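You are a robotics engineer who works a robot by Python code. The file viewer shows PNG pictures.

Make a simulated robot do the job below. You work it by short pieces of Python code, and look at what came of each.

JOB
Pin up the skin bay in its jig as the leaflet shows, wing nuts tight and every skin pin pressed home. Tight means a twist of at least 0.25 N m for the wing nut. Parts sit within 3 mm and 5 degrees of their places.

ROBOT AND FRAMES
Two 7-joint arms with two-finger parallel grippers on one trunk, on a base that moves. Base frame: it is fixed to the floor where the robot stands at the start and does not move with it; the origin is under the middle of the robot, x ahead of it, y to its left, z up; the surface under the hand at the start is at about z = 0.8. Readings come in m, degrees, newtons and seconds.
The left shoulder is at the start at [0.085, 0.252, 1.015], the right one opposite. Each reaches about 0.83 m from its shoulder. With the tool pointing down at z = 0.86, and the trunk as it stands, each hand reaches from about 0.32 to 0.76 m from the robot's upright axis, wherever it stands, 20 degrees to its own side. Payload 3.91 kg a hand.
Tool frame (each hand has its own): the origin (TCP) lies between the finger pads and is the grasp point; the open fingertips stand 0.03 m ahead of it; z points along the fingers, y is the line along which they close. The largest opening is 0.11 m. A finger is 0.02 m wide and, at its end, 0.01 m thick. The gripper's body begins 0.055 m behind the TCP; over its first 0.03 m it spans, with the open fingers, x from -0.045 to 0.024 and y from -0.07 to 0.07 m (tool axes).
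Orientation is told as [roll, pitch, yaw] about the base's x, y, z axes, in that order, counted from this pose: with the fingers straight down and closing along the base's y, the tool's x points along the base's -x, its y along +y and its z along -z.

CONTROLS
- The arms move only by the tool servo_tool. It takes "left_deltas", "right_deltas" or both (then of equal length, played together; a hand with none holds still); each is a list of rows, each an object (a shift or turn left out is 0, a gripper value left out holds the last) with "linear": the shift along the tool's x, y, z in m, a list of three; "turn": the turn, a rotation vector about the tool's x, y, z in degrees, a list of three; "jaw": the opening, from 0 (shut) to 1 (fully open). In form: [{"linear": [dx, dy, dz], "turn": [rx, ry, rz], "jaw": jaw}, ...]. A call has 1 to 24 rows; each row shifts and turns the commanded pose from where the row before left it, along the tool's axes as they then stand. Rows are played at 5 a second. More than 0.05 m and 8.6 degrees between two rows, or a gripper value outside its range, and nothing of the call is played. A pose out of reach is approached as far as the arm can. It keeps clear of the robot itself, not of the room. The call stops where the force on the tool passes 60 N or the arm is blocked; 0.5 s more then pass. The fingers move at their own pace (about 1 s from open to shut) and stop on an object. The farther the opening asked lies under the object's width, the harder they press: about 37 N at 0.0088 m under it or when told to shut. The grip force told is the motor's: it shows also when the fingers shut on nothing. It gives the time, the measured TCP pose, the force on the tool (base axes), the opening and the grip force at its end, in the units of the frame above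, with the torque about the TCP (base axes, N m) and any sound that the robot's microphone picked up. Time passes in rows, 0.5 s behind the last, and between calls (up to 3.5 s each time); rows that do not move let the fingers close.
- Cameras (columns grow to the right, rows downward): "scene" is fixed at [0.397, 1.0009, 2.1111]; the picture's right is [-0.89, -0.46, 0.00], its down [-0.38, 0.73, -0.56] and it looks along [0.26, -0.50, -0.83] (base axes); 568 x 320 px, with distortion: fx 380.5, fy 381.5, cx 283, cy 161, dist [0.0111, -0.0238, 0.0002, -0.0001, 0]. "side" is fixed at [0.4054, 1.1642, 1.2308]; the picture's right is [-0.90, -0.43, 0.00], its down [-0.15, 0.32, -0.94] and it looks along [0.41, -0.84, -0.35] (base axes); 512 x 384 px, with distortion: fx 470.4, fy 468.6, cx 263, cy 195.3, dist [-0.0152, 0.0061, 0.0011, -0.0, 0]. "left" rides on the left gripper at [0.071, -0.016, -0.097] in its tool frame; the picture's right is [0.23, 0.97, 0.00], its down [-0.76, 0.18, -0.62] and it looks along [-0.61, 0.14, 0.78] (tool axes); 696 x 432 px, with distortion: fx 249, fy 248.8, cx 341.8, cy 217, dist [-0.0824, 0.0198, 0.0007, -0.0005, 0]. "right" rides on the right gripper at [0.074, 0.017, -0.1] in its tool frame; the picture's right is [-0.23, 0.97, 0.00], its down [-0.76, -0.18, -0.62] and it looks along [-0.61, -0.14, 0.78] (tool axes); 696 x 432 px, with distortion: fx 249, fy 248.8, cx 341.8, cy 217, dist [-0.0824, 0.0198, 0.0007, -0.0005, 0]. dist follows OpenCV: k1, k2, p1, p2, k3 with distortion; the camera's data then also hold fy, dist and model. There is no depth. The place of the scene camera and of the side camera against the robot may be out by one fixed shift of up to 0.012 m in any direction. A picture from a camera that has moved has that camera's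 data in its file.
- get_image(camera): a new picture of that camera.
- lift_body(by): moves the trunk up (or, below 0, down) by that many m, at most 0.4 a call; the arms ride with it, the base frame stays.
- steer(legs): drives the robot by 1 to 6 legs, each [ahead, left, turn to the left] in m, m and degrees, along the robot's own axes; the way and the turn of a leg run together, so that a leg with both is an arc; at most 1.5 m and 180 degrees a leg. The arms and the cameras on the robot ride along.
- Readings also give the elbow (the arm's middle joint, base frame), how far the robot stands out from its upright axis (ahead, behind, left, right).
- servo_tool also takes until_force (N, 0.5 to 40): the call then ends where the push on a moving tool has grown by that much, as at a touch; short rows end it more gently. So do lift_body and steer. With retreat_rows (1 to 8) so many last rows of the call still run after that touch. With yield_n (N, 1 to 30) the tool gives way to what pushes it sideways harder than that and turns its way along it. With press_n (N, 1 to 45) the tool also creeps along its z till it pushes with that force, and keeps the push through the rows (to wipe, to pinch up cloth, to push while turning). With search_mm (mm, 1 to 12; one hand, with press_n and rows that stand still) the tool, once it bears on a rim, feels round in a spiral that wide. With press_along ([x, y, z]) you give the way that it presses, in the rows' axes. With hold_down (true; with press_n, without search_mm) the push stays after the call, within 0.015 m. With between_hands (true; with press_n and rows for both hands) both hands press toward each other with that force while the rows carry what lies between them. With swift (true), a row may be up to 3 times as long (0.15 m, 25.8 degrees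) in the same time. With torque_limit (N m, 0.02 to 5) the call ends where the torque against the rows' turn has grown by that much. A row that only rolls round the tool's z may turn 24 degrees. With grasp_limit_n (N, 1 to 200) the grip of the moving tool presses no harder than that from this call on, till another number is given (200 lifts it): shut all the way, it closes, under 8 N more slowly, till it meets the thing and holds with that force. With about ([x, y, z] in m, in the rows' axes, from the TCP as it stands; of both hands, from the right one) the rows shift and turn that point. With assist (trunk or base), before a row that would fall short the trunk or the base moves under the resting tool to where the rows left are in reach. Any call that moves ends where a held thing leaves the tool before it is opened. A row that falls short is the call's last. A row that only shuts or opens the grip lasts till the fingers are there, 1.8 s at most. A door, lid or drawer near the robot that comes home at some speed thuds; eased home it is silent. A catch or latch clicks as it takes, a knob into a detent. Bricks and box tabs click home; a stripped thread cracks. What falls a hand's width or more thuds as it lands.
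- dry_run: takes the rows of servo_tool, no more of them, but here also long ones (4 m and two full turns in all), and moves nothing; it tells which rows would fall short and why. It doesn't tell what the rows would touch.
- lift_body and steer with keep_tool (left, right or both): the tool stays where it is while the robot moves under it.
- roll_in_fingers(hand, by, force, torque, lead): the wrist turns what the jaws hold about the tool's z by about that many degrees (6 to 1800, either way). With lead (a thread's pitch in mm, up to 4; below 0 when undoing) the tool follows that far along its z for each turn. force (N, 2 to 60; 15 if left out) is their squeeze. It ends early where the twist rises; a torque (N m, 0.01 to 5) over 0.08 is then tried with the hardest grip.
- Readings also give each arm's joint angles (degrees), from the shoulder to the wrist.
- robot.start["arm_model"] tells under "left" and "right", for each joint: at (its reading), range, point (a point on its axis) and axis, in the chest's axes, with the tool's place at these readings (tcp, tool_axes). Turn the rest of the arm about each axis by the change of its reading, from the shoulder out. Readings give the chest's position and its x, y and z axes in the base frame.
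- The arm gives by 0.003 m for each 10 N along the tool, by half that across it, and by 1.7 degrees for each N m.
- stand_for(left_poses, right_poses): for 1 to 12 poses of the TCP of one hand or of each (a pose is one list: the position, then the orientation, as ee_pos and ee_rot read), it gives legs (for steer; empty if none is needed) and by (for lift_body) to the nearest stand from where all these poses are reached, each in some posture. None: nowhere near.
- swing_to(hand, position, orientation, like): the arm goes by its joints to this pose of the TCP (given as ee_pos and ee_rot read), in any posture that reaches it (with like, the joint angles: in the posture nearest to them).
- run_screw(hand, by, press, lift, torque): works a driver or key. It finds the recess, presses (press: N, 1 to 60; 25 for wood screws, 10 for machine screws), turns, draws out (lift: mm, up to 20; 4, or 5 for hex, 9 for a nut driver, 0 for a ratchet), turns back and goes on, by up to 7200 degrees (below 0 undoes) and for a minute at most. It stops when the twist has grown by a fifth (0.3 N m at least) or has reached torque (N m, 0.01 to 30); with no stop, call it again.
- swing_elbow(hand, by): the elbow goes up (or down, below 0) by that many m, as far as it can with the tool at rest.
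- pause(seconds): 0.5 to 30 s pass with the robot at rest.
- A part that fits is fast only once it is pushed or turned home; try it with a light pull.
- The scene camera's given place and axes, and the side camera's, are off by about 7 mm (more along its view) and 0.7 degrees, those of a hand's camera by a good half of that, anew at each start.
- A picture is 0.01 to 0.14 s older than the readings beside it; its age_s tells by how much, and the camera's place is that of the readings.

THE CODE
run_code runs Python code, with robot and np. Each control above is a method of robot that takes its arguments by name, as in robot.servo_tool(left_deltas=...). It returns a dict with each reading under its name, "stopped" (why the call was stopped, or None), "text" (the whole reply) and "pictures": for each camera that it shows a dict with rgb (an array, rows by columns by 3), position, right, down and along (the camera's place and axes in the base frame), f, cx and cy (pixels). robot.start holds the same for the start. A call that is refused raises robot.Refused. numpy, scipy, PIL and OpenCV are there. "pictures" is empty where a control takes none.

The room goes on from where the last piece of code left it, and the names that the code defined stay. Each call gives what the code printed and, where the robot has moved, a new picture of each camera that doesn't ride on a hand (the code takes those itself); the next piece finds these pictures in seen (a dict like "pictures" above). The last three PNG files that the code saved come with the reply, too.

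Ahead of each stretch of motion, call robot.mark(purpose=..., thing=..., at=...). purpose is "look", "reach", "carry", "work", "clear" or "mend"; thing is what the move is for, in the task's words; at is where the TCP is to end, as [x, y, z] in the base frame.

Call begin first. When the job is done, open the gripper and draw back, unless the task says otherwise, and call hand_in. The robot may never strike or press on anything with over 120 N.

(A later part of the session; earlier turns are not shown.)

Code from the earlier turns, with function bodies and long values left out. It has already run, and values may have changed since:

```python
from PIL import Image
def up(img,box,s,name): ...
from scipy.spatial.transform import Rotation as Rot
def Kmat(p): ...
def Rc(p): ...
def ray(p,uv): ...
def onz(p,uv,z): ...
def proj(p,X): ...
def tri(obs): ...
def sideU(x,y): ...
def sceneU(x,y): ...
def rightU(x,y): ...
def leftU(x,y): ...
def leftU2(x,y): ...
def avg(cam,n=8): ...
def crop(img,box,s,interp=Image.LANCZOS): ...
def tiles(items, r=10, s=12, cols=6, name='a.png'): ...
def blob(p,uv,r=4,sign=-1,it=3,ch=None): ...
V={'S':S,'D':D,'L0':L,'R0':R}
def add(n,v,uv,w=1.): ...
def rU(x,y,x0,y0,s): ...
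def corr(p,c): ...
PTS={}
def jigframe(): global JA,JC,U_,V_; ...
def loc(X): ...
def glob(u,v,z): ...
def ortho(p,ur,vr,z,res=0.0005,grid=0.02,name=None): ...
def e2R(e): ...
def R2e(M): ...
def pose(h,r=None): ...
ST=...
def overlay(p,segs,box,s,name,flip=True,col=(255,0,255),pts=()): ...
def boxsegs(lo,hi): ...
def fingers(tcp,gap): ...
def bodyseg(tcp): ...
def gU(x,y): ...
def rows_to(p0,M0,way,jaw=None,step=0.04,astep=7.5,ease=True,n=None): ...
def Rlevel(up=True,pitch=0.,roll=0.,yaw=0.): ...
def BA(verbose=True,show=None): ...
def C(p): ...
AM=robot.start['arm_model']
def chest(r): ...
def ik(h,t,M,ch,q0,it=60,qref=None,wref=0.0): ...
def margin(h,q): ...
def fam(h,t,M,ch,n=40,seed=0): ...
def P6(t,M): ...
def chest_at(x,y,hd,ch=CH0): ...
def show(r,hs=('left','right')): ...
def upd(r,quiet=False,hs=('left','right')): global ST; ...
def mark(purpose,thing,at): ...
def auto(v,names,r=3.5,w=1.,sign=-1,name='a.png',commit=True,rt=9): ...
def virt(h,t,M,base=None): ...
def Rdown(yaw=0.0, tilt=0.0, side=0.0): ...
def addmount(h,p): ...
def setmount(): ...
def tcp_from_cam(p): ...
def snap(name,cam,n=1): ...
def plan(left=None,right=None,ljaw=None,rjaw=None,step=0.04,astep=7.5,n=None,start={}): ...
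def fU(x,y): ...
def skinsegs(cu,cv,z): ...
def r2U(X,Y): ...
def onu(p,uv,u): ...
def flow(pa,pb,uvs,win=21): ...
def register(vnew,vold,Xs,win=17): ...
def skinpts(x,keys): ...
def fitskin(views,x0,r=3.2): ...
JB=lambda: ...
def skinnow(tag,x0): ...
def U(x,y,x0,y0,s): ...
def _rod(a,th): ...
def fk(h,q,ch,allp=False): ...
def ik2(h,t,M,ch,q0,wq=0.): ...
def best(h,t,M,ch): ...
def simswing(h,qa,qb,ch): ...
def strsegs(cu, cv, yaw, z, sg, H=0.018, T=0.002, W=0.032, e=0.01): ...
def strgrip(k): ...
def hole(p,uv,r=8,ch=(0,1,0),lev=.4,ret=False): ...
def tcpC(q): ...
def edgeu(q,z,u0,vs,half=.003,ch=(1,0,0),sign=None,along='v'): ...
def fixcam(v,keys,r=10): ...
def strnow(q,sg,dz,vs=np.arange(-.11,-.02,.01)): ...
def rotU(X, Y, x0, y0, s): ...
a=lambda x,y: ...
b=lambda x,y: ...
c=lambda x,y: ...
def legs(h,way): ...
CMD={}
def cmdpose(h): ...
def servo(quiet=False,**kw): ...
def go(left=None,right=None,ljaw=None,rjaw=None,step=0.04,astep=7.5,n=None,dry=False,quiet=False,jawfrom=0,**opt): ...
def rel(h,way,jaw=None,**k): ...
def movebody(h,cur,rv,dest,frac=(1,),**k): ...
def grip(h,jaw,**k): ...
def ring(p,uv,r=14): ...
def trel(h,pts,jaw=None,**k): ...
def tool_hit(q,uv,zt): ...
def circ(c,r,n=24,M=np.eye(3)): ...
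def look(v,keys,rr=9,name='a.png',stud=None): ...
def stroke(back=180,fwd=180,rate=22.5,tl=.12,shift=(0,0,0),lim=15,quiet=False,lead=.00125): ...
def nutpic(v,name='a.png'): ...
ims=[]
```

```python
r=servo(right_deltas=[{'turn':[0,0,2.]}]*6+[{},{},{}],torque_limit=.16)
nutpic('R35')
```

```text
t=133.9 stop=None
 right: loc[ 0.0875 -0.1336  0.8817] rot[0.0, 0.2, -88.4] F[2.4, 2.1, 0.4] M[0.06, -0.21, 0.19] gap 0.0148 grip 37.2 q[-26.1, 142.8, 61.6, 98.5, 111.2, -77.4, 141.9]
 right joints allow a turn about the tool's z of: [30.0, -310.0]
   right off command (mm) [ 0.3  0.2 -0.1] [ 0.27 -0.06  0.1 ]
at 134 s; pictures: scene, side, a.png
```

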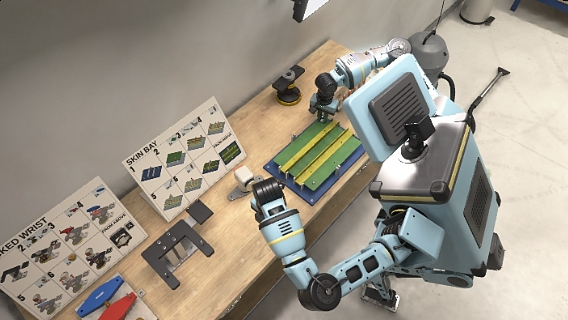

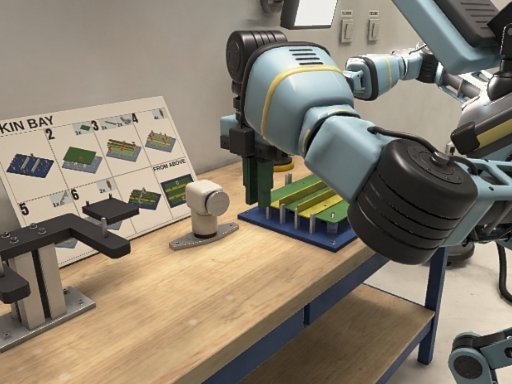

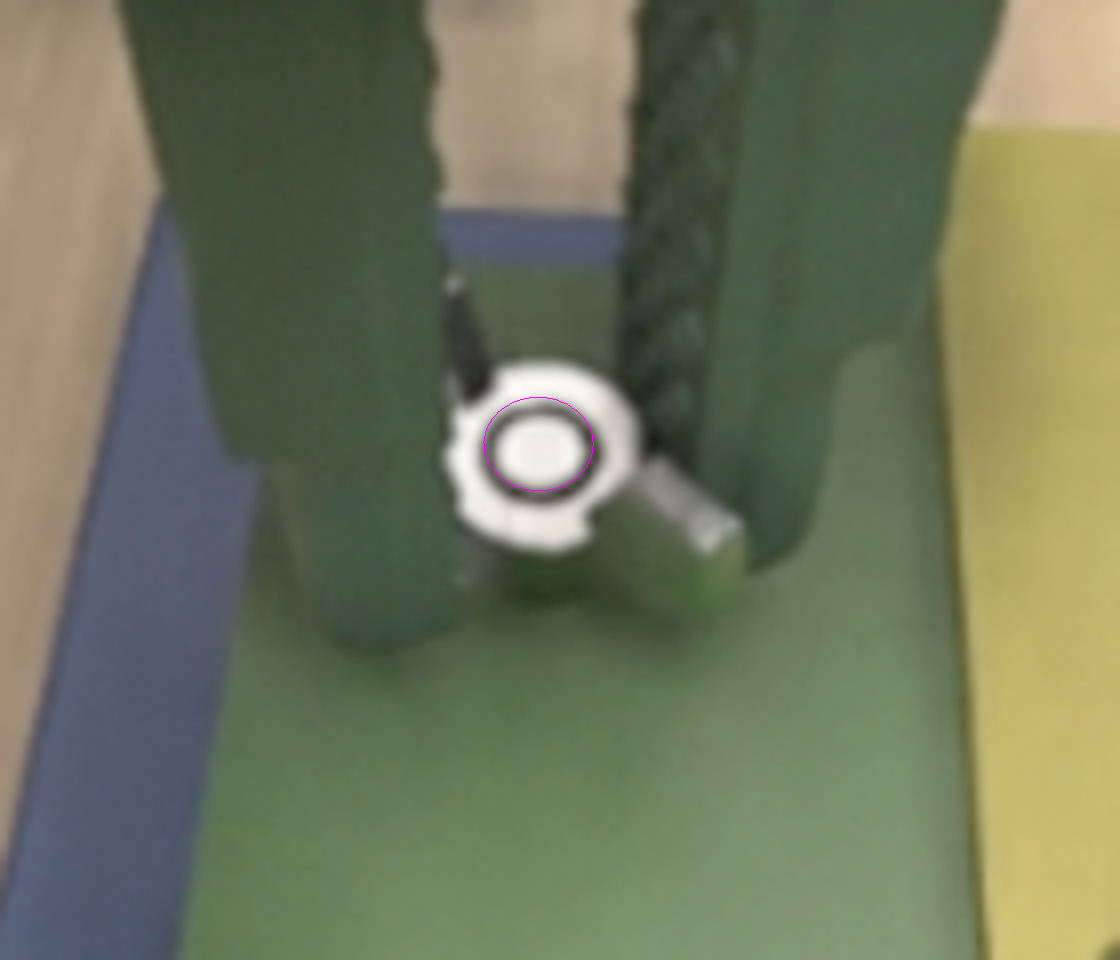

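```python
r=servo(right_deltas=[{'turn':[0,0,3.]}]*8,torque_limit=.2)
print(r['text'])
nutpic('R36')
```

```text
t=134.8 stop=stopped in row 2 (right hand): the torque grew by the amount asked; the commanded pose is now the measured one
 right: loc[ 0.0876 -0.1338  0.8817] rot[0.0, 0.2, -90.4] F[-0.5, -0.4, 0.4] M[0.07, -0.1, -0.14] gap 0.0148 grip 37.1 q[-25.8, 142.9, 61.1, 98.5, 111.4, -76.9, 143.7]
 right joints allow a turn about the tool's z of: [30.0, -320.0]
 stopped in row 2 (right hand): the torque grew by the amount asked; the commanded pose is now the measured one
time_s: 134.8
left_ee_pos: [0.7036, 0.5545, 1.0027]
left_ee_rot: [0.0, -0.5, 74.6]
left_ft_force: [0.0, 1.1, 0.5]
left_moment: [-0.03, 0.01, 0.02]
left_finger_gap: 0.014
left_grasp_force: 0.1
left_joint angles: [147.4, 64.3, -85.8, 100.0, -76.2, 111.9, -66.8]
left_elbow: [0.4657, 0.7075, 1.0733]
right_ee_pos: [0.7648, -0.0374, 0.8817]
right_ee_rot: [0.0, 0.2, -90.4]
right_ft_force: [-0.5, -0.4, 0.4]
right_moment: [0.07, -0.1, -0.14]
right_finger_gap: 0.0148
right_grasp_force: 37.1
right_joint angles: [-25.8, 142.9, 61.1, 98.5, 111.4, -76.9, 143.7]
right_elbow: [0.5601, -0.2629, 1.1282]
right joints allow a turn about the tool's z of: [30.0, -320.0]
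trunk travel left (down, up): [-0.266, 0.249]
robot x, y, heading: [0.2203, 0.1665, 0.0]
stands out: [0.6, 0.32, 0.607, 0.51]
chest position: [0.291, 0.1685, 1.018]
chest axes: [[0.8151, 0.0023, -0.5793], [-0.0028, 1.0, 0.0], [0.5793, 0.0016, 0.8151]]
stopped in row 2 (right hand): the torque grew by the amount asked; the commanded pose is now the measured one
at 135 s; pictures: scene, side, a.png
```

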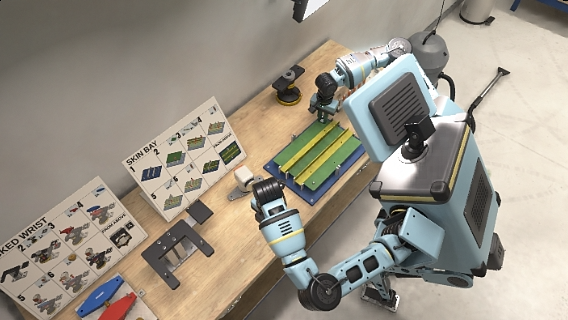

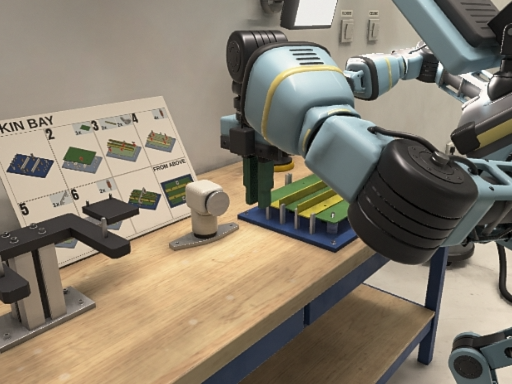

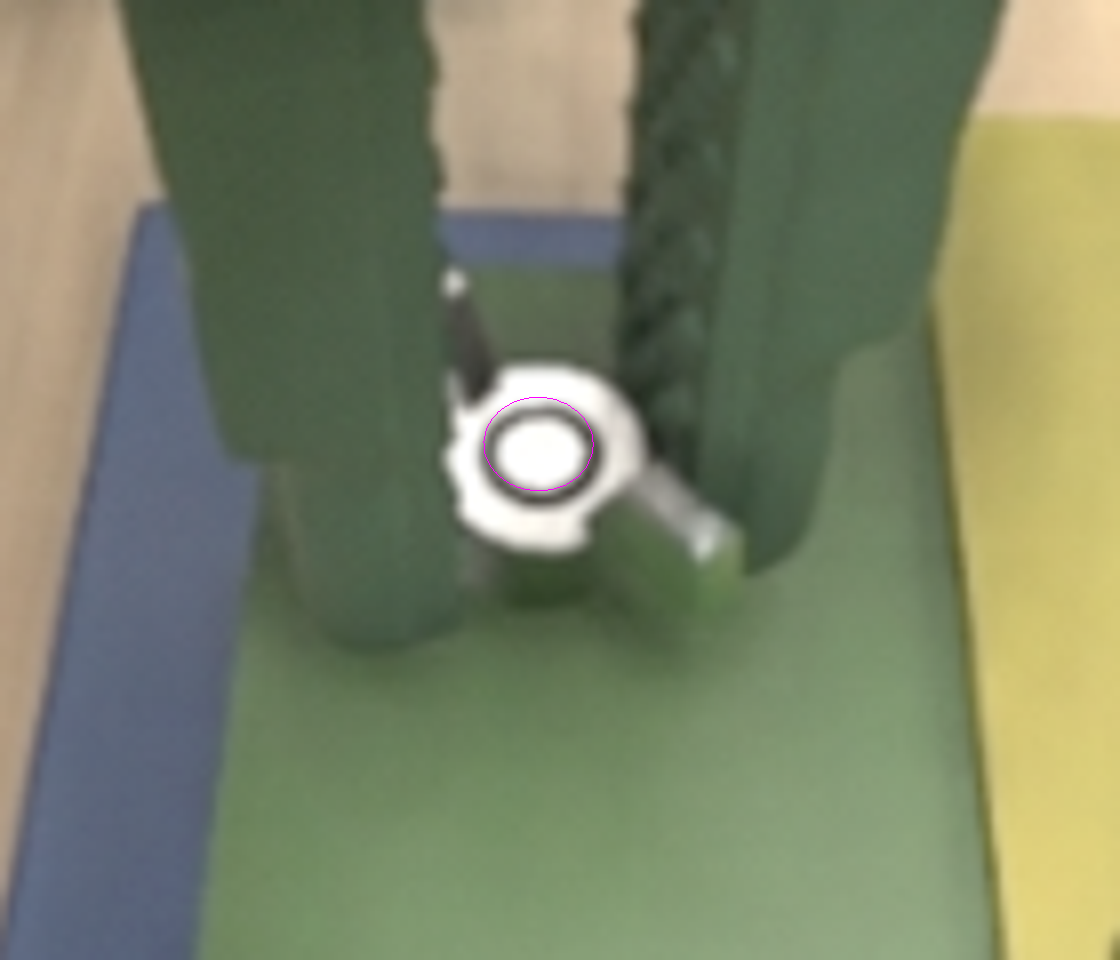

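```python
mark('clear','wing nut',glob(.088,-.135,.92))
r=grip('right',.28,quiet=True)
t,M=cmdpose('right');c=loc(t);print(c)
mark('reach','wing nut',glob(.105,-.584,.8538))
way=[(glob(c[0],c[1],.91),M),(glob(.092,-.19,.94),Rdown(-70)),(glob(.104,-.54,.925),Rdown(-24)),(glob(.105,-.584,.885),Rdown(-20)),(glob(.105,-.584,.862),Rdown(-20)),(glob(.105,-.584,.8538),Rdown(-20))]
r=go(right=way,step=.036)
snap('R37','right',3)
q=C('R37');t,M=tcpC(q);zt=t[2]-PTS['n2'][2];print(loc(t),zt)
overlay(q,circ(t+M@[0,0,zt],.008,M=M)+circ(t+M@[0,0,zt],.004,M=M),(300,200,420,300),12,'a.png')
```

```text
[ 0.0876 -0.1338  0.8817]
t=139.1 stop=None
 right: loc[ 0.1092 -0.584   0.8544] rot[0.2, -0.1, -34.8] F[0.2, 0.6, -0.7] M[-0.02, 0.0, -0.01] gap 0.0307 grip 0.0 q[-13.7, 95.7, 49.8, 78.9, 93.6, -91.5, 28.4]
 right joints allow a turn about the tool's z of: [140.0, -200.0]
   right off command (mm) [ 4.2 -0.   0.6] [ 0.15 -0.16  0.65]
[ 0.1087 -0.5844  0.8555] 0.023821513588052512
at 139 s; pictures: scene, side, a.png
```

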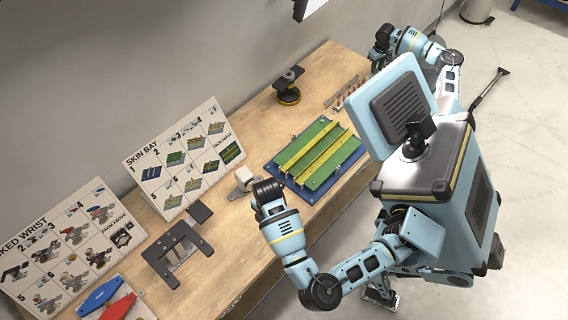

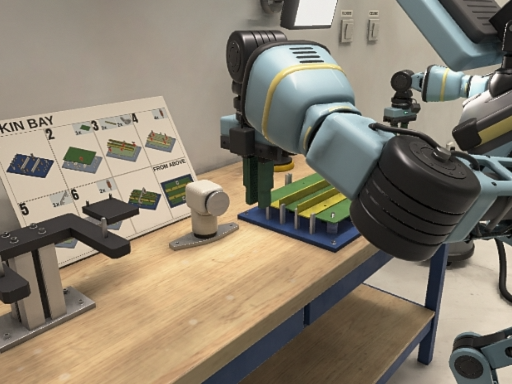

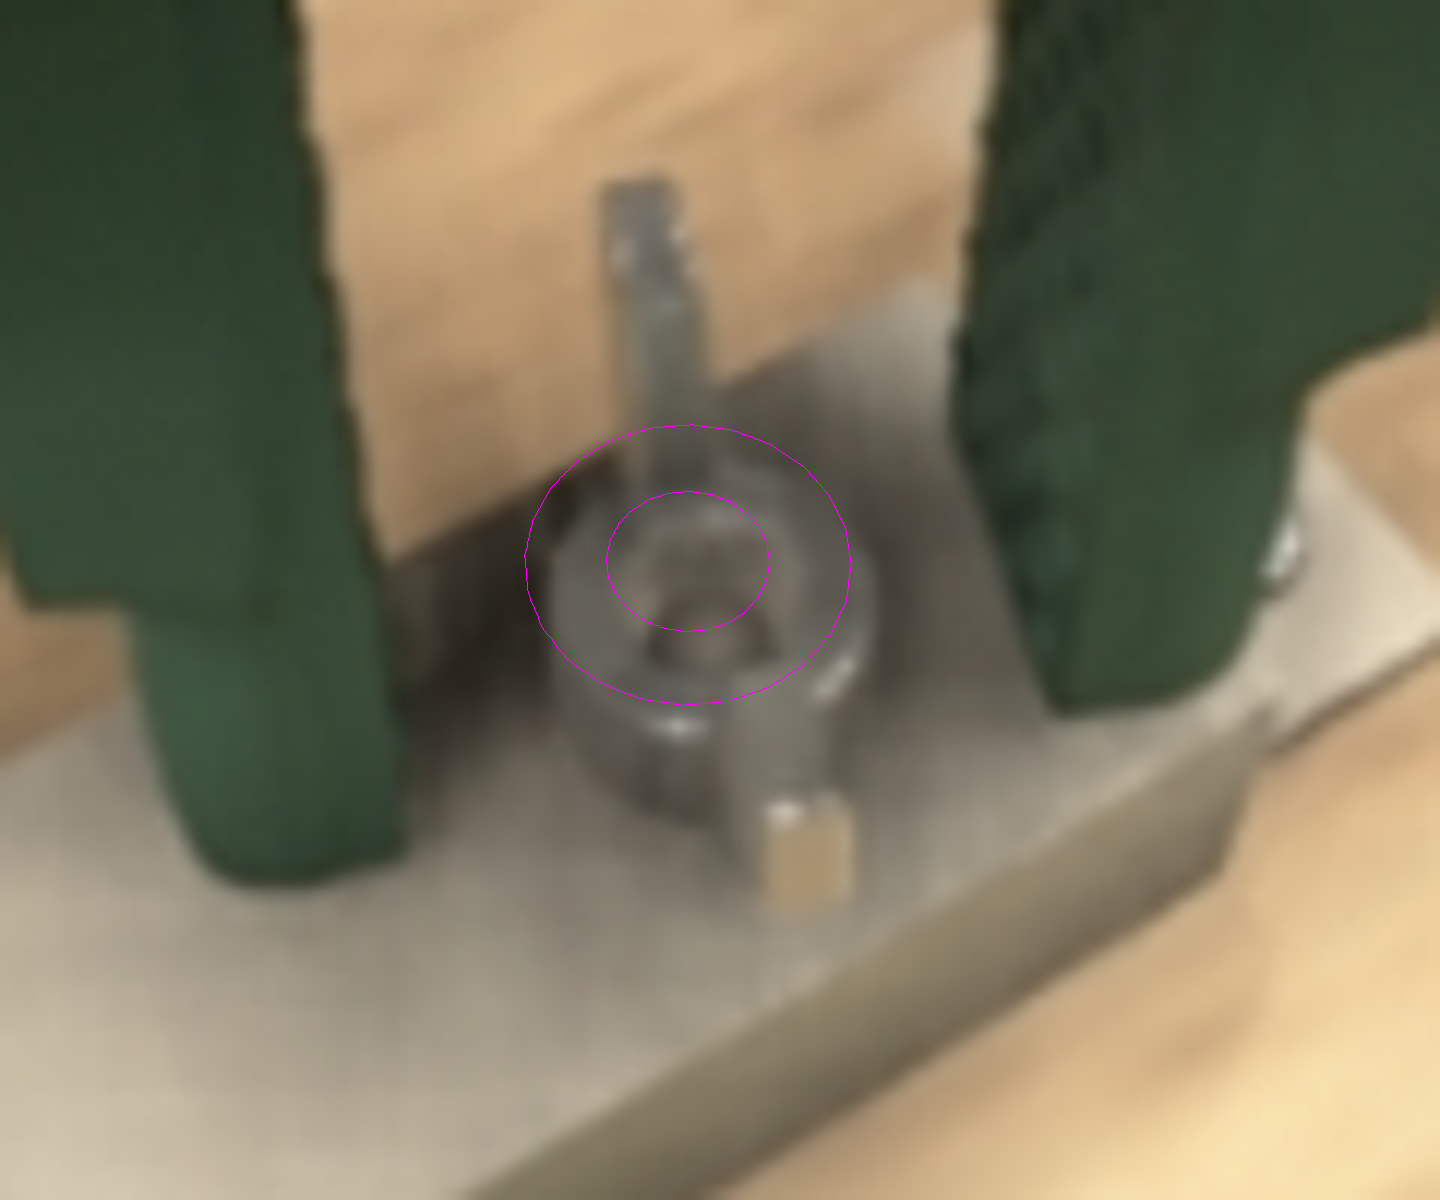

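```python
o=tool_hit(q,rU(712,598,300,200,12),.0232);print(o)
CMD.pop('right')
r=servo(right_deltas=[{'linear':[o[0]*.6,o[1]*.6,.0005]},{'linear':[o[0]*.4,o[1]*.4,.0003]},{}])
snap('R38','right',2);q=C('R38');t,M=tcpC(q)
overlay(dict(q,rgb=(255*(q['rgb']/255.)**.8).astype(np.uint8)),circ(t+M@[0,0,.0224],.008,M=M)+circ(t+M@[0,0,.0224],.004,M=M),(300,200,420,300),12,'a.png')
```

```text
[ 0.0027 -0.0005  0.0232]
t=139.7 stop=None
 right: loc[ 0.1064 -0.5843  0.8532] rot[0.2, -0.1, -34.8] F[-0.2, -0.4, -0.2] M[-0.03, 0.01, 0.0] gap 0.0307 grip 0.0 q[-13.5, 95.3, 49.9, 79.6, 93.3, -91.6, 28.7]
 right joints allow a turn about the tool's z of: [140.0, -200.0]
   right off command (mm) [-0.1 -0.6 -0.4] [0. 0. 0.]
at 140 s; pictures: scene, side, a.png
```

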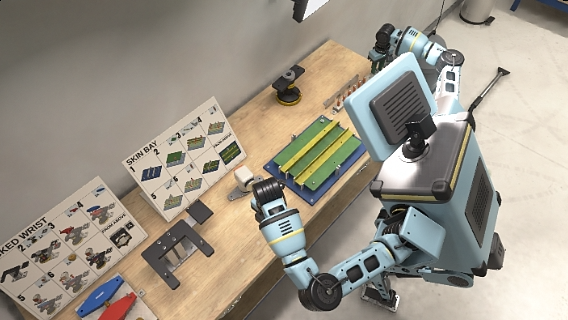

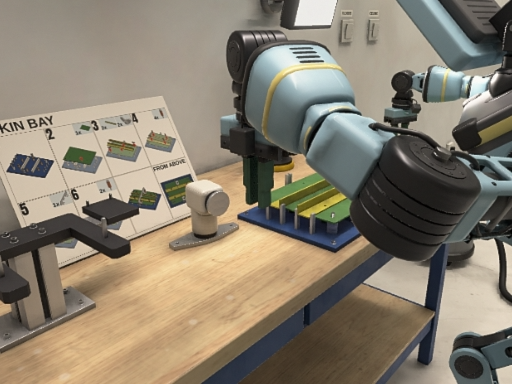

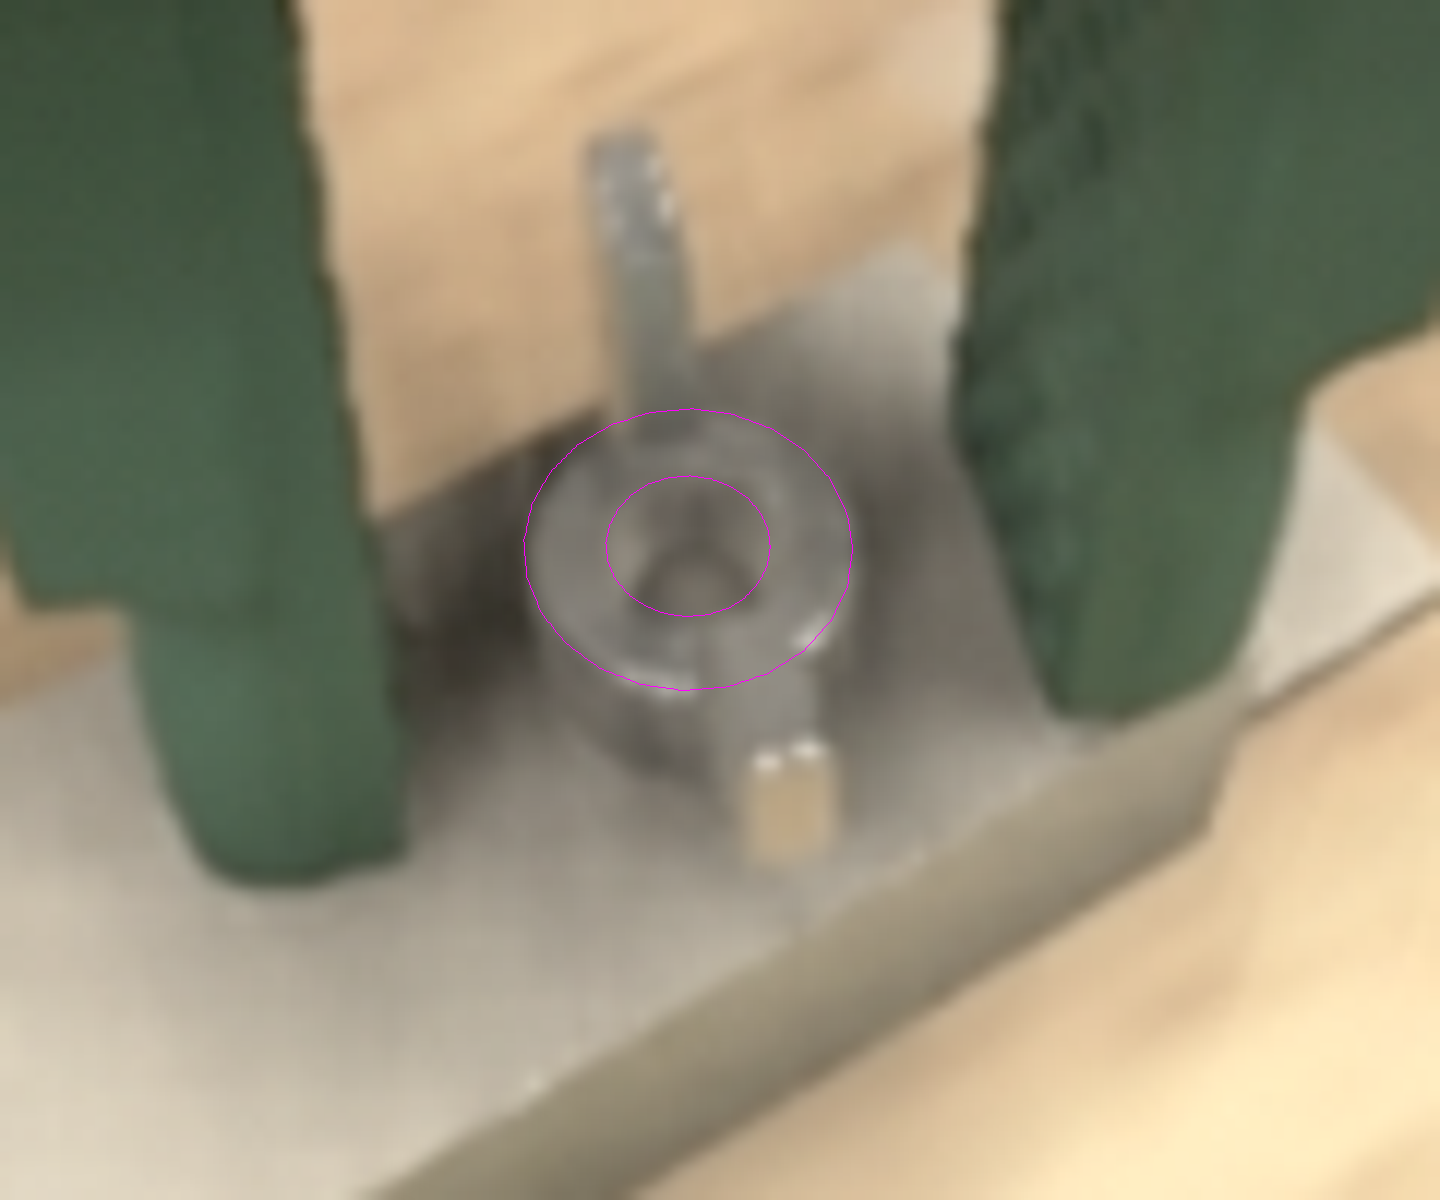

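```python
r=grip('right',0)
def carry2(y0): return [(glob(.106,-.584,.875),Rdown(-19.4)),(glob(.104,-.575,.91),Rdown(-17)),(glob(.08,-.47,.945),Rdown(10)),(glob(-.08,.10,.935),Rdown(y0-5)),(glob(-.088,.135,.912),Rdown(y0))]
for y0,y1 in((140,-50),(160,-30),(120,-70)):
    way=carry2(y0)+[(glob(-.088,.135,.883),Rdown(y0))]+[(glob(-.088,.135,.883),Rdown(y)) for y in np.linspace(y0,y1,4)[1:]]
    print(y0,y1,robot.dry_run(right_deltas=legs('right',way))['text'])
```

```text
t=140.5 stop=None
 right: loc[ 0.1065 -0.5842  0.8532] rot[0.2, -0.1, -34.8] F[0.0, 0.7, 0.4] M[-0.01, 0.02, -0.02] gap 0.0145 grip 37.2 q[-13.5, 95.3, 49.8, 79.6, 93.3, -91.5, 28.7]
 right joints allow a turn about the tool's z of: [140.0, -200.0]
   right off command (mm) [-0.  -0.5 -0.4] [0. 0. 0.]
140 -50 right hand would fall short: row 4, 5, 6, 7, 8, 9 (row 4: joint 2 at its end (1 is at the shoulder); short by 0.18 m and 38.0 degrees; another posture of the arm reaches the last pose; with assist the robot looks for a place from which the rows are in reach)
160 -30 right hand would fall short: row 4, 5, 6, 7, 8, 9 (row 4: joint 2 at its end (1 is at the shoulder); short by 0.179 m and 44.0 degrees; another posture of the arm reaches the last pose; with assist the robot looks for a place from which the rows are in reach)
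120 -70 right hand would fall short: row 4, 5, 6, 7, 8, 9 (row 4: joint 2 at its end (1 is at the shoulder); short by 0.18 m and 32.0 degrees; another posture of the arm reaches the last pose; with assist the robot looks for a place from which the rows are in reach)
at 141 s; pictures: scene, side
```

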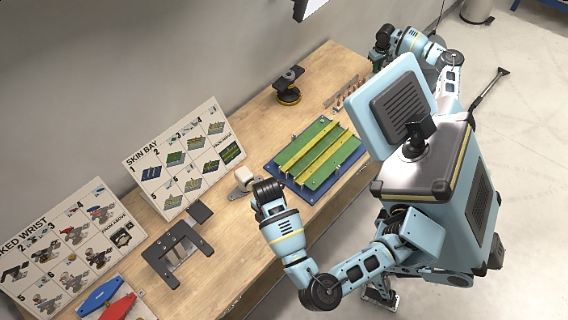

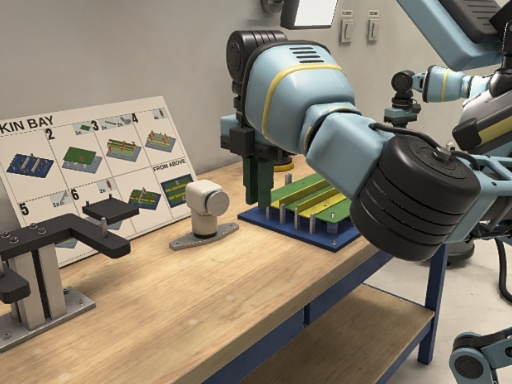

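```python
CH=chest(ST);qn=np.array(ST['right_joint angles'])
for zl,vl,ul in((.93,-.575,.104),(.95,-.53,.09)):
  qa,ok=ik('right',glob(ul,vl,zl),Rdown(-19.4),CH,qn);print(qa.round(0),ok)
  for tgt,yw in(((-.088,.135,.93),140),((-.03,-.05,.96),100),((.05,-.35,.96),30)):
    qb,ok=ik2('right',glob(*tgt),Rdown(yw),CH,[130,10,-88,82,98,-92,100-yw]);print(tgt,qb.round(0),ok)
    for s in np.linspace(0,1,9):
        t,M,pts,ax=fk('right',qa+(qb-qa)*s,CH,True);print('    ',loc(t+.033*M[:,2]).round(3),'tilt',round(np.degrees(np.arccos(-M[2,2]))),'elbow',loc(pts[3]).round(2))
```

```text
[  -7.   98.   54.   78.   94. -102.   30.] True
(-0.088, 0.135, 0.93) [140.  -3. -88.  84. 105. -93. -37.] True
code71:8: RuntimeWarning: invalid value encountered in arccos
  t,M,pts,ax=fk('right',qa+(qb-qa)*s,CH,True);print('    ',loc(t+.033*M[:,2]).round(3),'tilt',round(np.degrees(np.arccos(-M[2,2]))),'elbow',loc(pts[3]).round(2))
Traceback (most recent call last):
  File "code71", line 8, in <module>
    t,M,pts,ax=fk('right',qa+(qb-qa)*s,CH,True);print('    ',loc(t+.033*M[:,2]).round(3),'tilt',round(np.degrees(np.arccos(-M[2,2]))),'elbow',loc(pts[3]).round(2))
                                                                                                ~~~~~^^^^^^^^^^^^^^^^^^^^^^^^^^^^^^^^
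ValueError: cannot convert float NaN to integer
at 141 s; pictures: none, as the robot has not moved
```

```python
for zl,vl,ul in((.93,-.575,.104),):
  qa,ok=ik('right',glob(ul,vl,zl),Rdown(-19.4),CH,qn);print(qa.round(0),ok)
  for tgt,yw in(((-.088,.135,.93),140),((-.03,-.05,.96),100),((.05,-.35,.96),30)):
    qb,ok=ik2('right',glob(*tgt),Rdown(yw),CH,[130,10,-88,82,98,-92,100-yw]);print(tgt,qb.round(0),ok)
    for s in np.linspace(0,1,9):
        t,M,pts,ax=fk('right',qa+(qb-qa)*s,CH,True);print('    ',loc(t+.033*M[:,2]).round(3),'tilt',round(np.degrees(np.arccos(min(1,-M[2,2])))),'elbow',loc(pts[3]).round(2))
```

```text
[  -7.   98.   54.   78.   94. -102.   30.] True
(-0.088, 0.135, 0.93) [140.  -3. -88.  84. 105. -93. -37.] True
     [ 0.104 -0.575  0.897] tilt 0 elbow [-0.2  -0.6   1.05]
     [ 0.066 -0.595  0.832] tilt 11 elbow [-0.24 -0.62  0.99]
     [ 0.06  -0.538  0.757] tilt 25 elbow [-0.24 -0.6   0.92]
     [ 0.081 -0.414  0.714] tilt 39 elbow [-0.2  -0.56  0.86]
     [ 0.1   -0.254  0.728] tilt 48 elbow [-0.14 -0.49  0.83]
     [ 0.085 -0.095  0.787] tilt 49 elbow [-0.07 -0.41  0.85]
     [0.029 0.031 0.854] tilt 41 elbow [-0.02 -0.32  0.91]
     [-0.043  0.107  0.892] tilt 24 elbow [-0.01 -0.24  1.  ]
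     [-0.088  0.135  0.897] tilt 0 elbow [-0.05 -0.17  1.1 ]
(-0.03, -0.05, 0.96) [141.  29. -84. 108. 107. -98.  -4.] True
     [ 0.104 -0.575  0.897] tilt 0 elbow [-0.2  -0.6   1.05]
     [ 0.075 -0.578  0.861] tilt 7 elbow [-0.23 -0.61  1.02]
     [ 0.067 -0.534  0.818] tilt 17 elbow [-0.23 -0.61  0.97]
     [ 0.075 -0.448  0.792] tilt 26 elbow [-0.21 -0.59  0.92]
     [ 0.085 -0.337  0.799] tilt 33 elbow [-0.16 -0.56  0.9 ]
     [ 0.077 -0.224  0.833] tilt 34 elbow [-0.11 -0.51  0.9 ]
     [ 0.046 -0.13   0.876] tilt 29 elbow [-0.05 -0.45  0.94]
     [ 0.003 -0.07   0.91 ] tilt 17 elbow [-0.02 -0.4   1.01]
     [-0.03  -0.05   0.927] tilt 0 elbow [-0.02 -0.35  1.1 ]
(0.05, -0.35, 0.96) [ 147.   73.  -91.  109.  103. -106.   24.] True
     [ 0.104 -0.575  0.897] tilt 0 elbow [-0.2  -0.6   1.05]
     [ 0.085 -0.576  0.894] tilt 2 elbow [-0.21 -0.61  1.04]
     [ 0.072 -0.561  0.883] tilt 5 elbow [-0.22 -0.61  1.03]
     [ 0.066 -0.532  0.871] tilt 8 elbow [-0.22 -0.61  1.01]
     [ 0.066 -0.49   0.866] tilt 11 elbow [-0.21 -0.61  1.  ]
     [ 0.067 -0.444  0.87 ] tilt 11 elbow [-0.19 -0.6   1.  ]
     [ 0.066 -0.401  0.884] tilt 10 elbow [-0.17 -0.59  1.  ]
     [ 0.06  -0.368  0.904] tilt 6 elbow [-0.16 -0.58  1.02]
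     [ 0.05  -0.35   0.927] tilt 0 elbow [-0.15 -0.57  1.06]
at 141 s; pictures: none, as the robot has not moved
```

```python
for st in((.10,-.58,.95),(.07,-.56,.96)):
  qa,ok=ik('right',glob(*st),Rdown(-19.4),CH,qn);print(st,qa.round(0),ok)
  for tgt,yw in(((.05,-.35,.97),30),((.04,-.42,.97),20),((0.0,-.42,.97),20),((0.02,-.48,.97),10),((-.02,-.36,.98),30)):
    qb,ok=ik2('right',glob(*tgt),Rdown(yw),CH,[147,73,-91,109,103,-106,24])
    P_=simswing('right',qa,qb,CH);print('  ',tgt,qb.round(0),ok,'lowest',P_[P_[:,2].argmin()].round(3))
```

```text
(0.1, -0.58, 0.95) [  -5.   98.   55.   77.   93. -105.   29.] True
   (0.05, -0.35, 0.97) [ 151.   73.  -95.  109.  104. -107.   23.] True lowest [ 0.066 -0.494  0.88 ]
   (0.04, -0.42, 0.97) [ 156.   82.  -98.  107.  102. -110.   23.] True lowest [ 0.055 -0.516  0.902]
   (0.0, -0.42, 0.97) [ 157.   87.  -96.  116.  104. -113.   27.] True lowest [ 0.1  -0.58  0.92]
   (0.02, -0.48, 0.97) [ 149.   89.  -88.  107.   98. -115.   25.] True lowest [ 0.1  -0.58  0.92]
   (-0.02, -0.36, 0.98) [ 156.   81.  -93.  122.  110. -110.   30.] True lowest [ 0.043 -0.484  0.915]
(0.07, -0.56, 0.96) [  -1.   94.   57.   87.   92. -111.   35.] True
   (0.05, -0.35, 0.97) [ 151.   73.  -95.  109.  104. -107.   23.] True lowest [ 0.059 -0.465  0.888]
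   (0.04, -0.42, 0.97) [ 156.   82.  -98.  107.  102. -110.   23.] True lowest [ 0.051 -0.49   0.909]
   (0.0, -0.42, 0.97) [ 157.   87.  -96.  116.  104. -113.   27.] True lowest [ 0.033 -0.489  0.927]
   (0.02, -0.48, 0.97) [ 149.   89.  -88.  107.   98. -115.   25.] True lowest [ 0.07 -0.56  0.93]
   (-0.02, -0.36, 0.98) [ 156.   81.  -93.  122.  110. -110.   30.] True lowest [ 0.037 -0.473  0.921]
at 141 s; pictures: none, as the robot has not moved
```

```python
mark('carry','wing nut',glob(-.088,.135,.885))
t,M=cmdpose('right');c=loc(t)
r=go(right=[(glob(c[0],c[1],.872),M),(glob(c[0],c[1],.90),M),(glob(.09,-.575,.955),M)],step=.02)
CH=chest(ST);qa=np.array(ST['right_joint angles']);tb=glob(0,-.40,.968);Mb=Rdown(20)
qb,ok=ik2('right',tb,Mb,CH,[155,84,-95,117,105,-111,27]);P_=simswing('right',qa,qb,CH);print(qb.round(0),ok,P_[P_[:,2].argmin()])
if ok and P_[:,2].min()>.895:
    r=upd(robot.swing_to(hand='right',position=list(map(float,tb)),orientation=list(map(float,R2e(Mb))),like=list(map(float,qb))),hs=['right']);CMD.pop('right',None)
    def carry2(y0): return [(glob(-.08,.10,.935),Rdown(y0-5)),(glob(-.088,.135,.912),Rdown(y0))]
    for y0,y1 in((150,-40),(170,-20),(130,-60)):
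        way=carry2(y0)+[(glob(-.088,.135,.883),Rdown(y0))]+[(glob(-.088,.135,.883),Rdown(y)) for y in np.linspace(y0,y1,4)[1:]]
        print(y0,y1,robot.dry_run(right_deltas=legs('right',way))['text'])
```

```text
t=142.4 stop=None
 right: loc[ 0.0894 -0.5753  0.9546] rot[0.1, -0.1, -35.0] F[-0.4, 0.2, -0.7] M[0.01, 0.0, 0.03] gap 0.0145 grip 37.0 q[-2.3, 96.6, 54.5, 80.5, 92.6, -107.2, 30.8]
 right joints allow a turn about the tool's z of: [140.0, -200.0]
   right off command (mm) [-0.6 -0.3 -0.4] [-0.09  0.03 -0.2 ]
[ 155.   84.  -94.  117.  105. -111.   31.] True [ 0.04   -0.4904  0.9171]
Traceback (most recent call last):
  File "code74", line 8, in <module>
    r=upd(robot.swing_to(hand='right',position=list(map(float,tb)),orientation=list(map(float,R2e(Mb))),like=list(map(float,qb))),hs=['right']);CMD.pop('right',None)
          ~~~~~~~~~~~~~~^^^^^^^^^^^^^^^^^^^^^^^^^^^^^^^^^^^^^^^^^^^^^^^^^^^^^^^^^^^^^^^^^^^^^^^^^^^^^^^^^^^^^^^^^^^^^^^^^^^^^^^^^
Refused: it found no way there; nothing moved
at 142 s; pictures: scene, side
```

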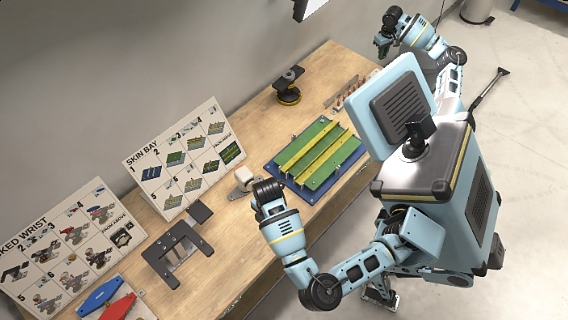

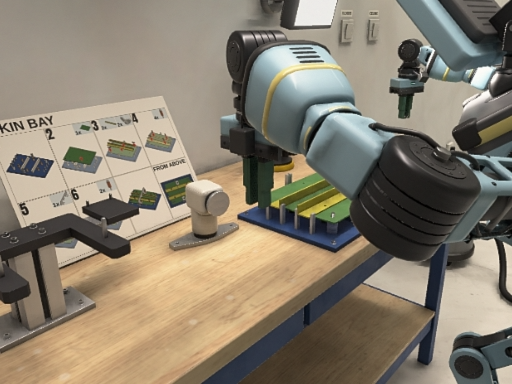

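```python
done=False
for tgt,yw in(((.05,-.42,.965),20),((.07,-.45,.96),15),((.04,-.38,.975),25),((.09,-.48,.96),10),((.05,-.42,.965),-20)):
    tb=glob(*tgt);Mb=Rdown(yw)
    qb,ok=ik2('right',tb,Mb,CH,[147,73,-91,109,103,-106,24]);P_=simswing('right',qa,qb,CH);print(tgt,qb.round(0),ok,P_[P_[:,2].argmin()].round(3))
    if not ok or P_[:,2].min()<.889: continue
    try:
        r=upd(robot.swing_to(hand='right',position=list(map(float,tb)),orientation=list(map(float,R2e(Mb))),like=list(map(float,qb))),hs=['right']);CMD.pop('right',None);done=True;break
    except robot.Refused as e: print('refused',e)
```

```text
(0.05, -0.42, 0.965) [ 153.   81.  -96.  106.  101. -109.   22.] True [ 0.058 -0.508  0.899]
t=148.8 stop=None
 right: loc[ 0.0514 -0.4201  0.9646] rot[-0.1, 0.2, 4.4] F[0.4, -0.1, 0.0] M[0.01, -0.04, 0.01] gap 0.0145 grip 36.8 q[-36.3, 99.1, 93.1, 106.1, 99.4, -110.2, 22.7]
at 149 s; pictures: scene, side
```

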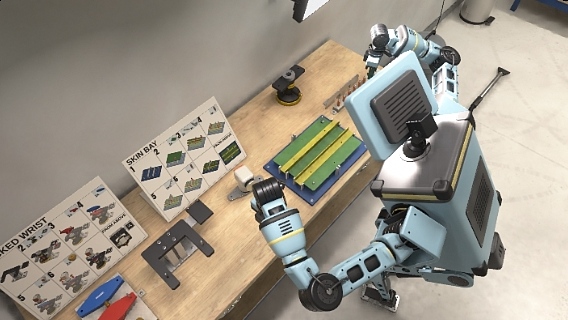

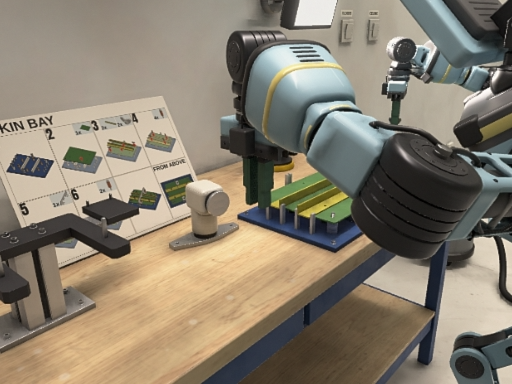

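```python
CH=chest(ST);B0=np.array([*ST['robot x, y, heading'][:2],0]);print(loc(B0))
def chest_moved(du,dv,dpsi):
    Rz=Rot.from_euler('z',dpsi,degrees=True).as_matrix();return B0+du*U_+dv*V_+Rz@(CH[0]-B0),Rz@CH[1]
TG=[('studL',(-.088,.135,.885)),('studLh',(-.088,.135,.93)),('FL',(.046,.1,.90)),('FLh',(.046,.1,.94)),('p4',(.106,-.40,.92)),('p6',(.106,-.48,.92)),('frame',(.148,-.39,.93))]
def marg(ch):
    out=[]
    for nm,p in TG:
        q,ok=ik2('right',glob(*p),Rdown(30),ch,[-20,125,55,95,108,-85,20]);rg=np.array(AM['right']['range']);m=np.minimum(q-rg[:,0],rg[:,1]-q)
        out.append(f"{nm}:{int(m.min()) if ok and q[1]>85 else 'X'}(j{m.argmin()+1},e{int(q[3])})")
    return out
for du,dv,dp in[(0,.26,0),(0,.32,0),(0,.2,15),(0,.26,15),(0,.16,25),(0,.2,25),(.02,.14,30),(.02,.2,20)]:
    print(du,dv,dp,marg(chest_moved(du,dv,dp)))
snap('R39','right',1)
Image.fromarray(crop(V['R39']['rgb'][::-1,::-1],(0,0,696,432),2)).save('a.png')
```

```text
[-0.4916 -0.0823  0.    ]
0 0.26 0 ['studL:9(j2,e132)', 'studLh:9(j2,e130)', 'FL:12(j2,e109)', 'FLh:12(j2,e107)', 'p4:19(j6,e61)', 'p6:25(j6,e29)', 'frame:25(j6,e47)']
0 0.32 0 ['studL:5(j4,e138)', 'studLh:8(j4,e135)', 'FL:20(j2,e113)', 'FLh:19(j2,e111)', 'p4:24(j6,e41)', 'p6:X(j4,e10)', 'frame:X(j4,e10)']
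0 0.2 15 ['studL:5(j4,e138)', 'studLh:7(j4,e136)', 'FL:24(j2,e118)', 'FLh:23(j2,e116)', 'p4:X(j6,e78)', 'p6:X(j6,e58)', 'frame:X(j6,e69)']
0 0.26 15 ['studL:X(j4,e143)', 'studLh:1(j4,e142)', 'FL:20(j4,e123)', 'FLh:22(j4,e121)', 'p4:X(j6,e64)', 'p6:5(j6,e30)', 'frame:X(j6,e53)']
0 0.16 25 ['studL:2(j4,e141)', 'studLh:4(j4,e139)', 'FL:20(j4,e123)', 'FLh:22(j4,e121)', 'p4:X(j6,e85)', 'p6:X(j6,e66)', 'frame:X(j6,e76)']
0 0.2 25 ['studL:X(j4,e143)', 'studLh:X(j4,e143)', 'FL:16(j4,e127)', 'FLh:19(j4,e124)', 'p4:X(j6,e76)', 'p6:X(j6,e53)', 'frame:X(j6,e67)']
0.02 0.14 30 ['studL:X(j4,e143)', 'studLh:0(j4,e143)', 'FL:14(j4,e129)', 'FLh:16(j4,e127)', 'p4:X(j6,e91)', 'p6:X(j6,e73)', 'frame:X(j6,e83)']
0.02 0.2 20 ['studL:X(j4,e143)', 'studLh:0(j4,e143)', 'FL:16(j4,e127)', 'FLh:19(j4,e124)', 'p4:X(j6,e82)', 'p6:X(j6,e61)', 'frame:X(j6,e74)']
at 149 s; pictures: a.png
```

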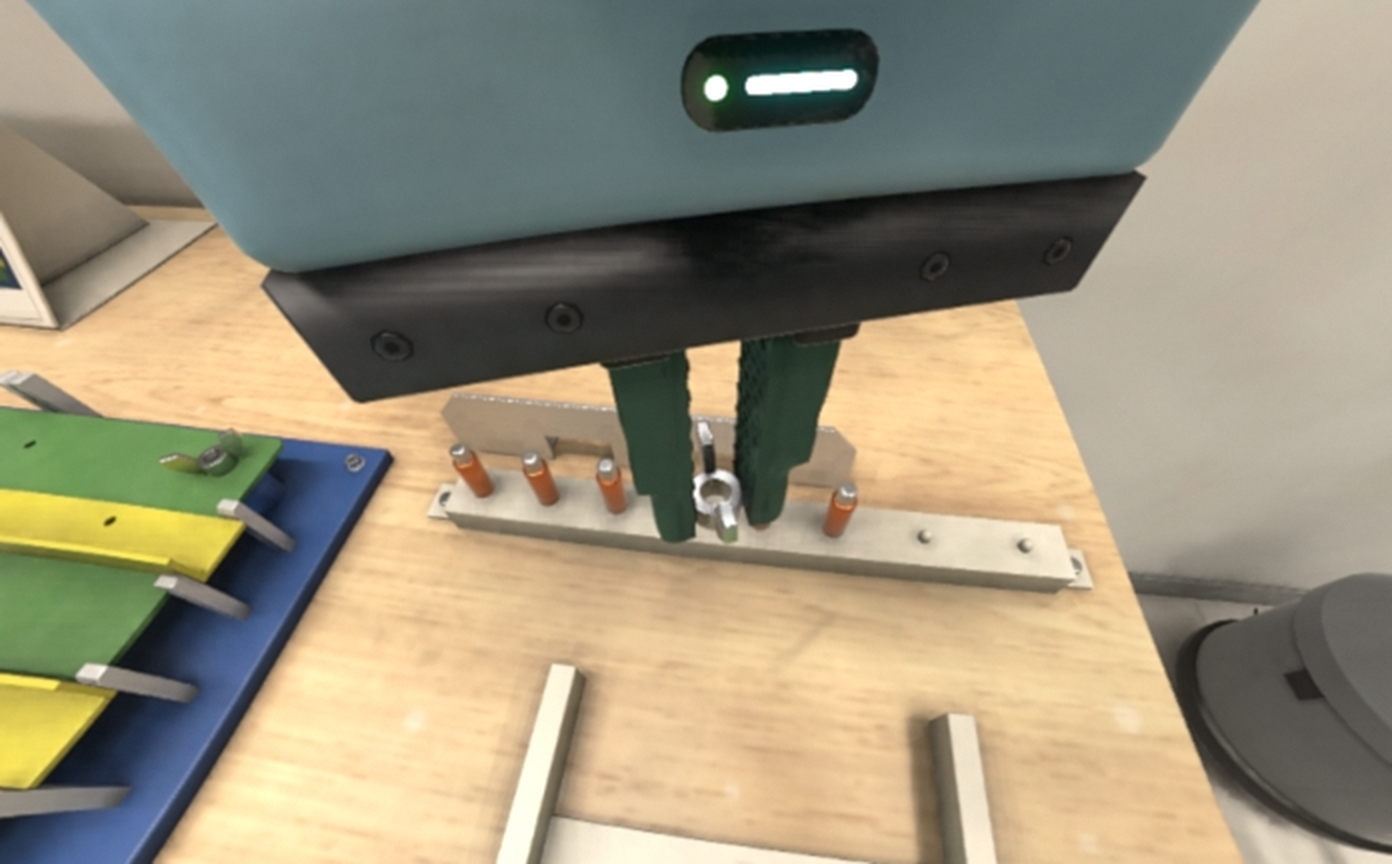

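```python
def drive(du,dv):
    dB=du*U_+dv*V_;hd=np.radians(ST['robot x, y, heading'][2])
    r=upd(robot.steer(legs=[[float(dB[0]*np.cos(hd)+dB[1]*np.sin(hd)),float(-dB[0]*np.sin(hd)+dB[1]*np.cos(hd)),0]]));CMD.clear()
    print(r['robot x, y, heading'],loc([*r['robot x, y, heading'][:2],0]));return r
mark('carry','wing nut',glob(-.088,.135,.885))
r=drive(0,.26)
def carry2(y0): return [(glob(-.08,.11,.93),Rdown(y0-8)),(glob(-.088,.135,.912),Rdown(y0))]
for y0,y1 in((150,-40),(170,-20),(130,-60)):
    way=carry2(y0)+[(glob(-.088,.135,.883),Rdown(y0))]+[(glob(-.088,.135,.883),Rdown(y)) for y in np.linspace(y0,y1,4)[1:]]
    print(y0,y1,robot.dry_run(right_deltas=legs('right',way))['text'])
```

```text
t=151.9 stop=None
 left: loc[-0.13    0.6811  1.0026] rot[0.0, -0.5, 74.5] F[-0.6, 0.1, 0.5] M[-0.01, 0.01, 0.0] gap 0.014 grip 0.0 q[145.9, 64.7, -86.4, 100.7, -76.8, 110.5, -66.9]
 right: loc[ 0.0493 -0.1597  0.9644] rot[0.0, 0.2, 4.3] F[0.0, -0.5, 0.1] M[-0.02, 0.0, 0.01] gap 0.0145 grip 37.1 q[-36.2, 99.2, 93.1, 106.1, 99.4, -110.2, 22.8]
[0.2865, 0.4208, 0.0] [-0.4955  0.1804  0.    ]
150 -40 every row is in reach
170 -20 every row is in reach
130 -60 every row is in reach
at 152 s; pictures: scene, side
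```

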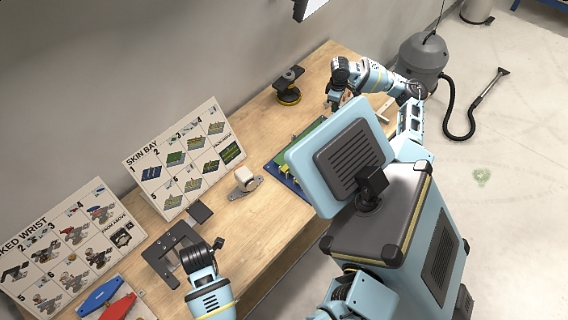

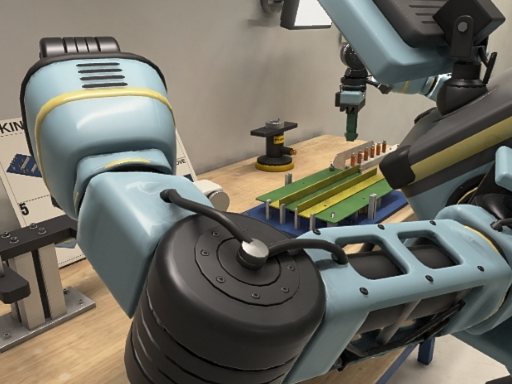

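```python
r=go(right=carry2(160),step=.036,astep=8.3)
snap('R40','right',3)
PTS['gNL']=glob(-.0459,.101,.85)
q=C('R40');t,M=tcpC(q);print(loc(t))
overlay(q,circ(glob(-.088,.135,.857),.004)+circ(glob(-.088,.135,.847),.004),(0,100,696,432),2,'b.png',pts=[PTS['gNL'],PTS['scNL'],PTS['jsNM'],PTS['pL1'],PTS['pL2']])
overlay(dict(q,rgb=(255*(q['rgb']/255.)**.7).astype(np.uint8)),circ(glob(-.088,.135,.857),.004)+circ(glob(-.088,.135,.847),.004),(335,245,385,295),22,'a.png')
```

```text
t=156.3 stop=None
 right: loc[-0.0895  0.134   0.9101] rot[0.0, -0.4, 144.5] F[0.2, -0.1, -0.9] M[0.0, -0.01, -0.03] gap 0.0145 grip 36.8 q[-42.3, 136.9, 93.2, 130.9, 105.3, -92.6, -56.0]
 right joints allow a turn about the tool's z of: [240.0, -120.0]
   right off command (mm) [-1.5 -1.  -1.9] [ 0.14  0.38 -0.05]
[-0.0892  0.1346  0.9103]
at 156 s; pictures: scene, side, b.png, a.png
```

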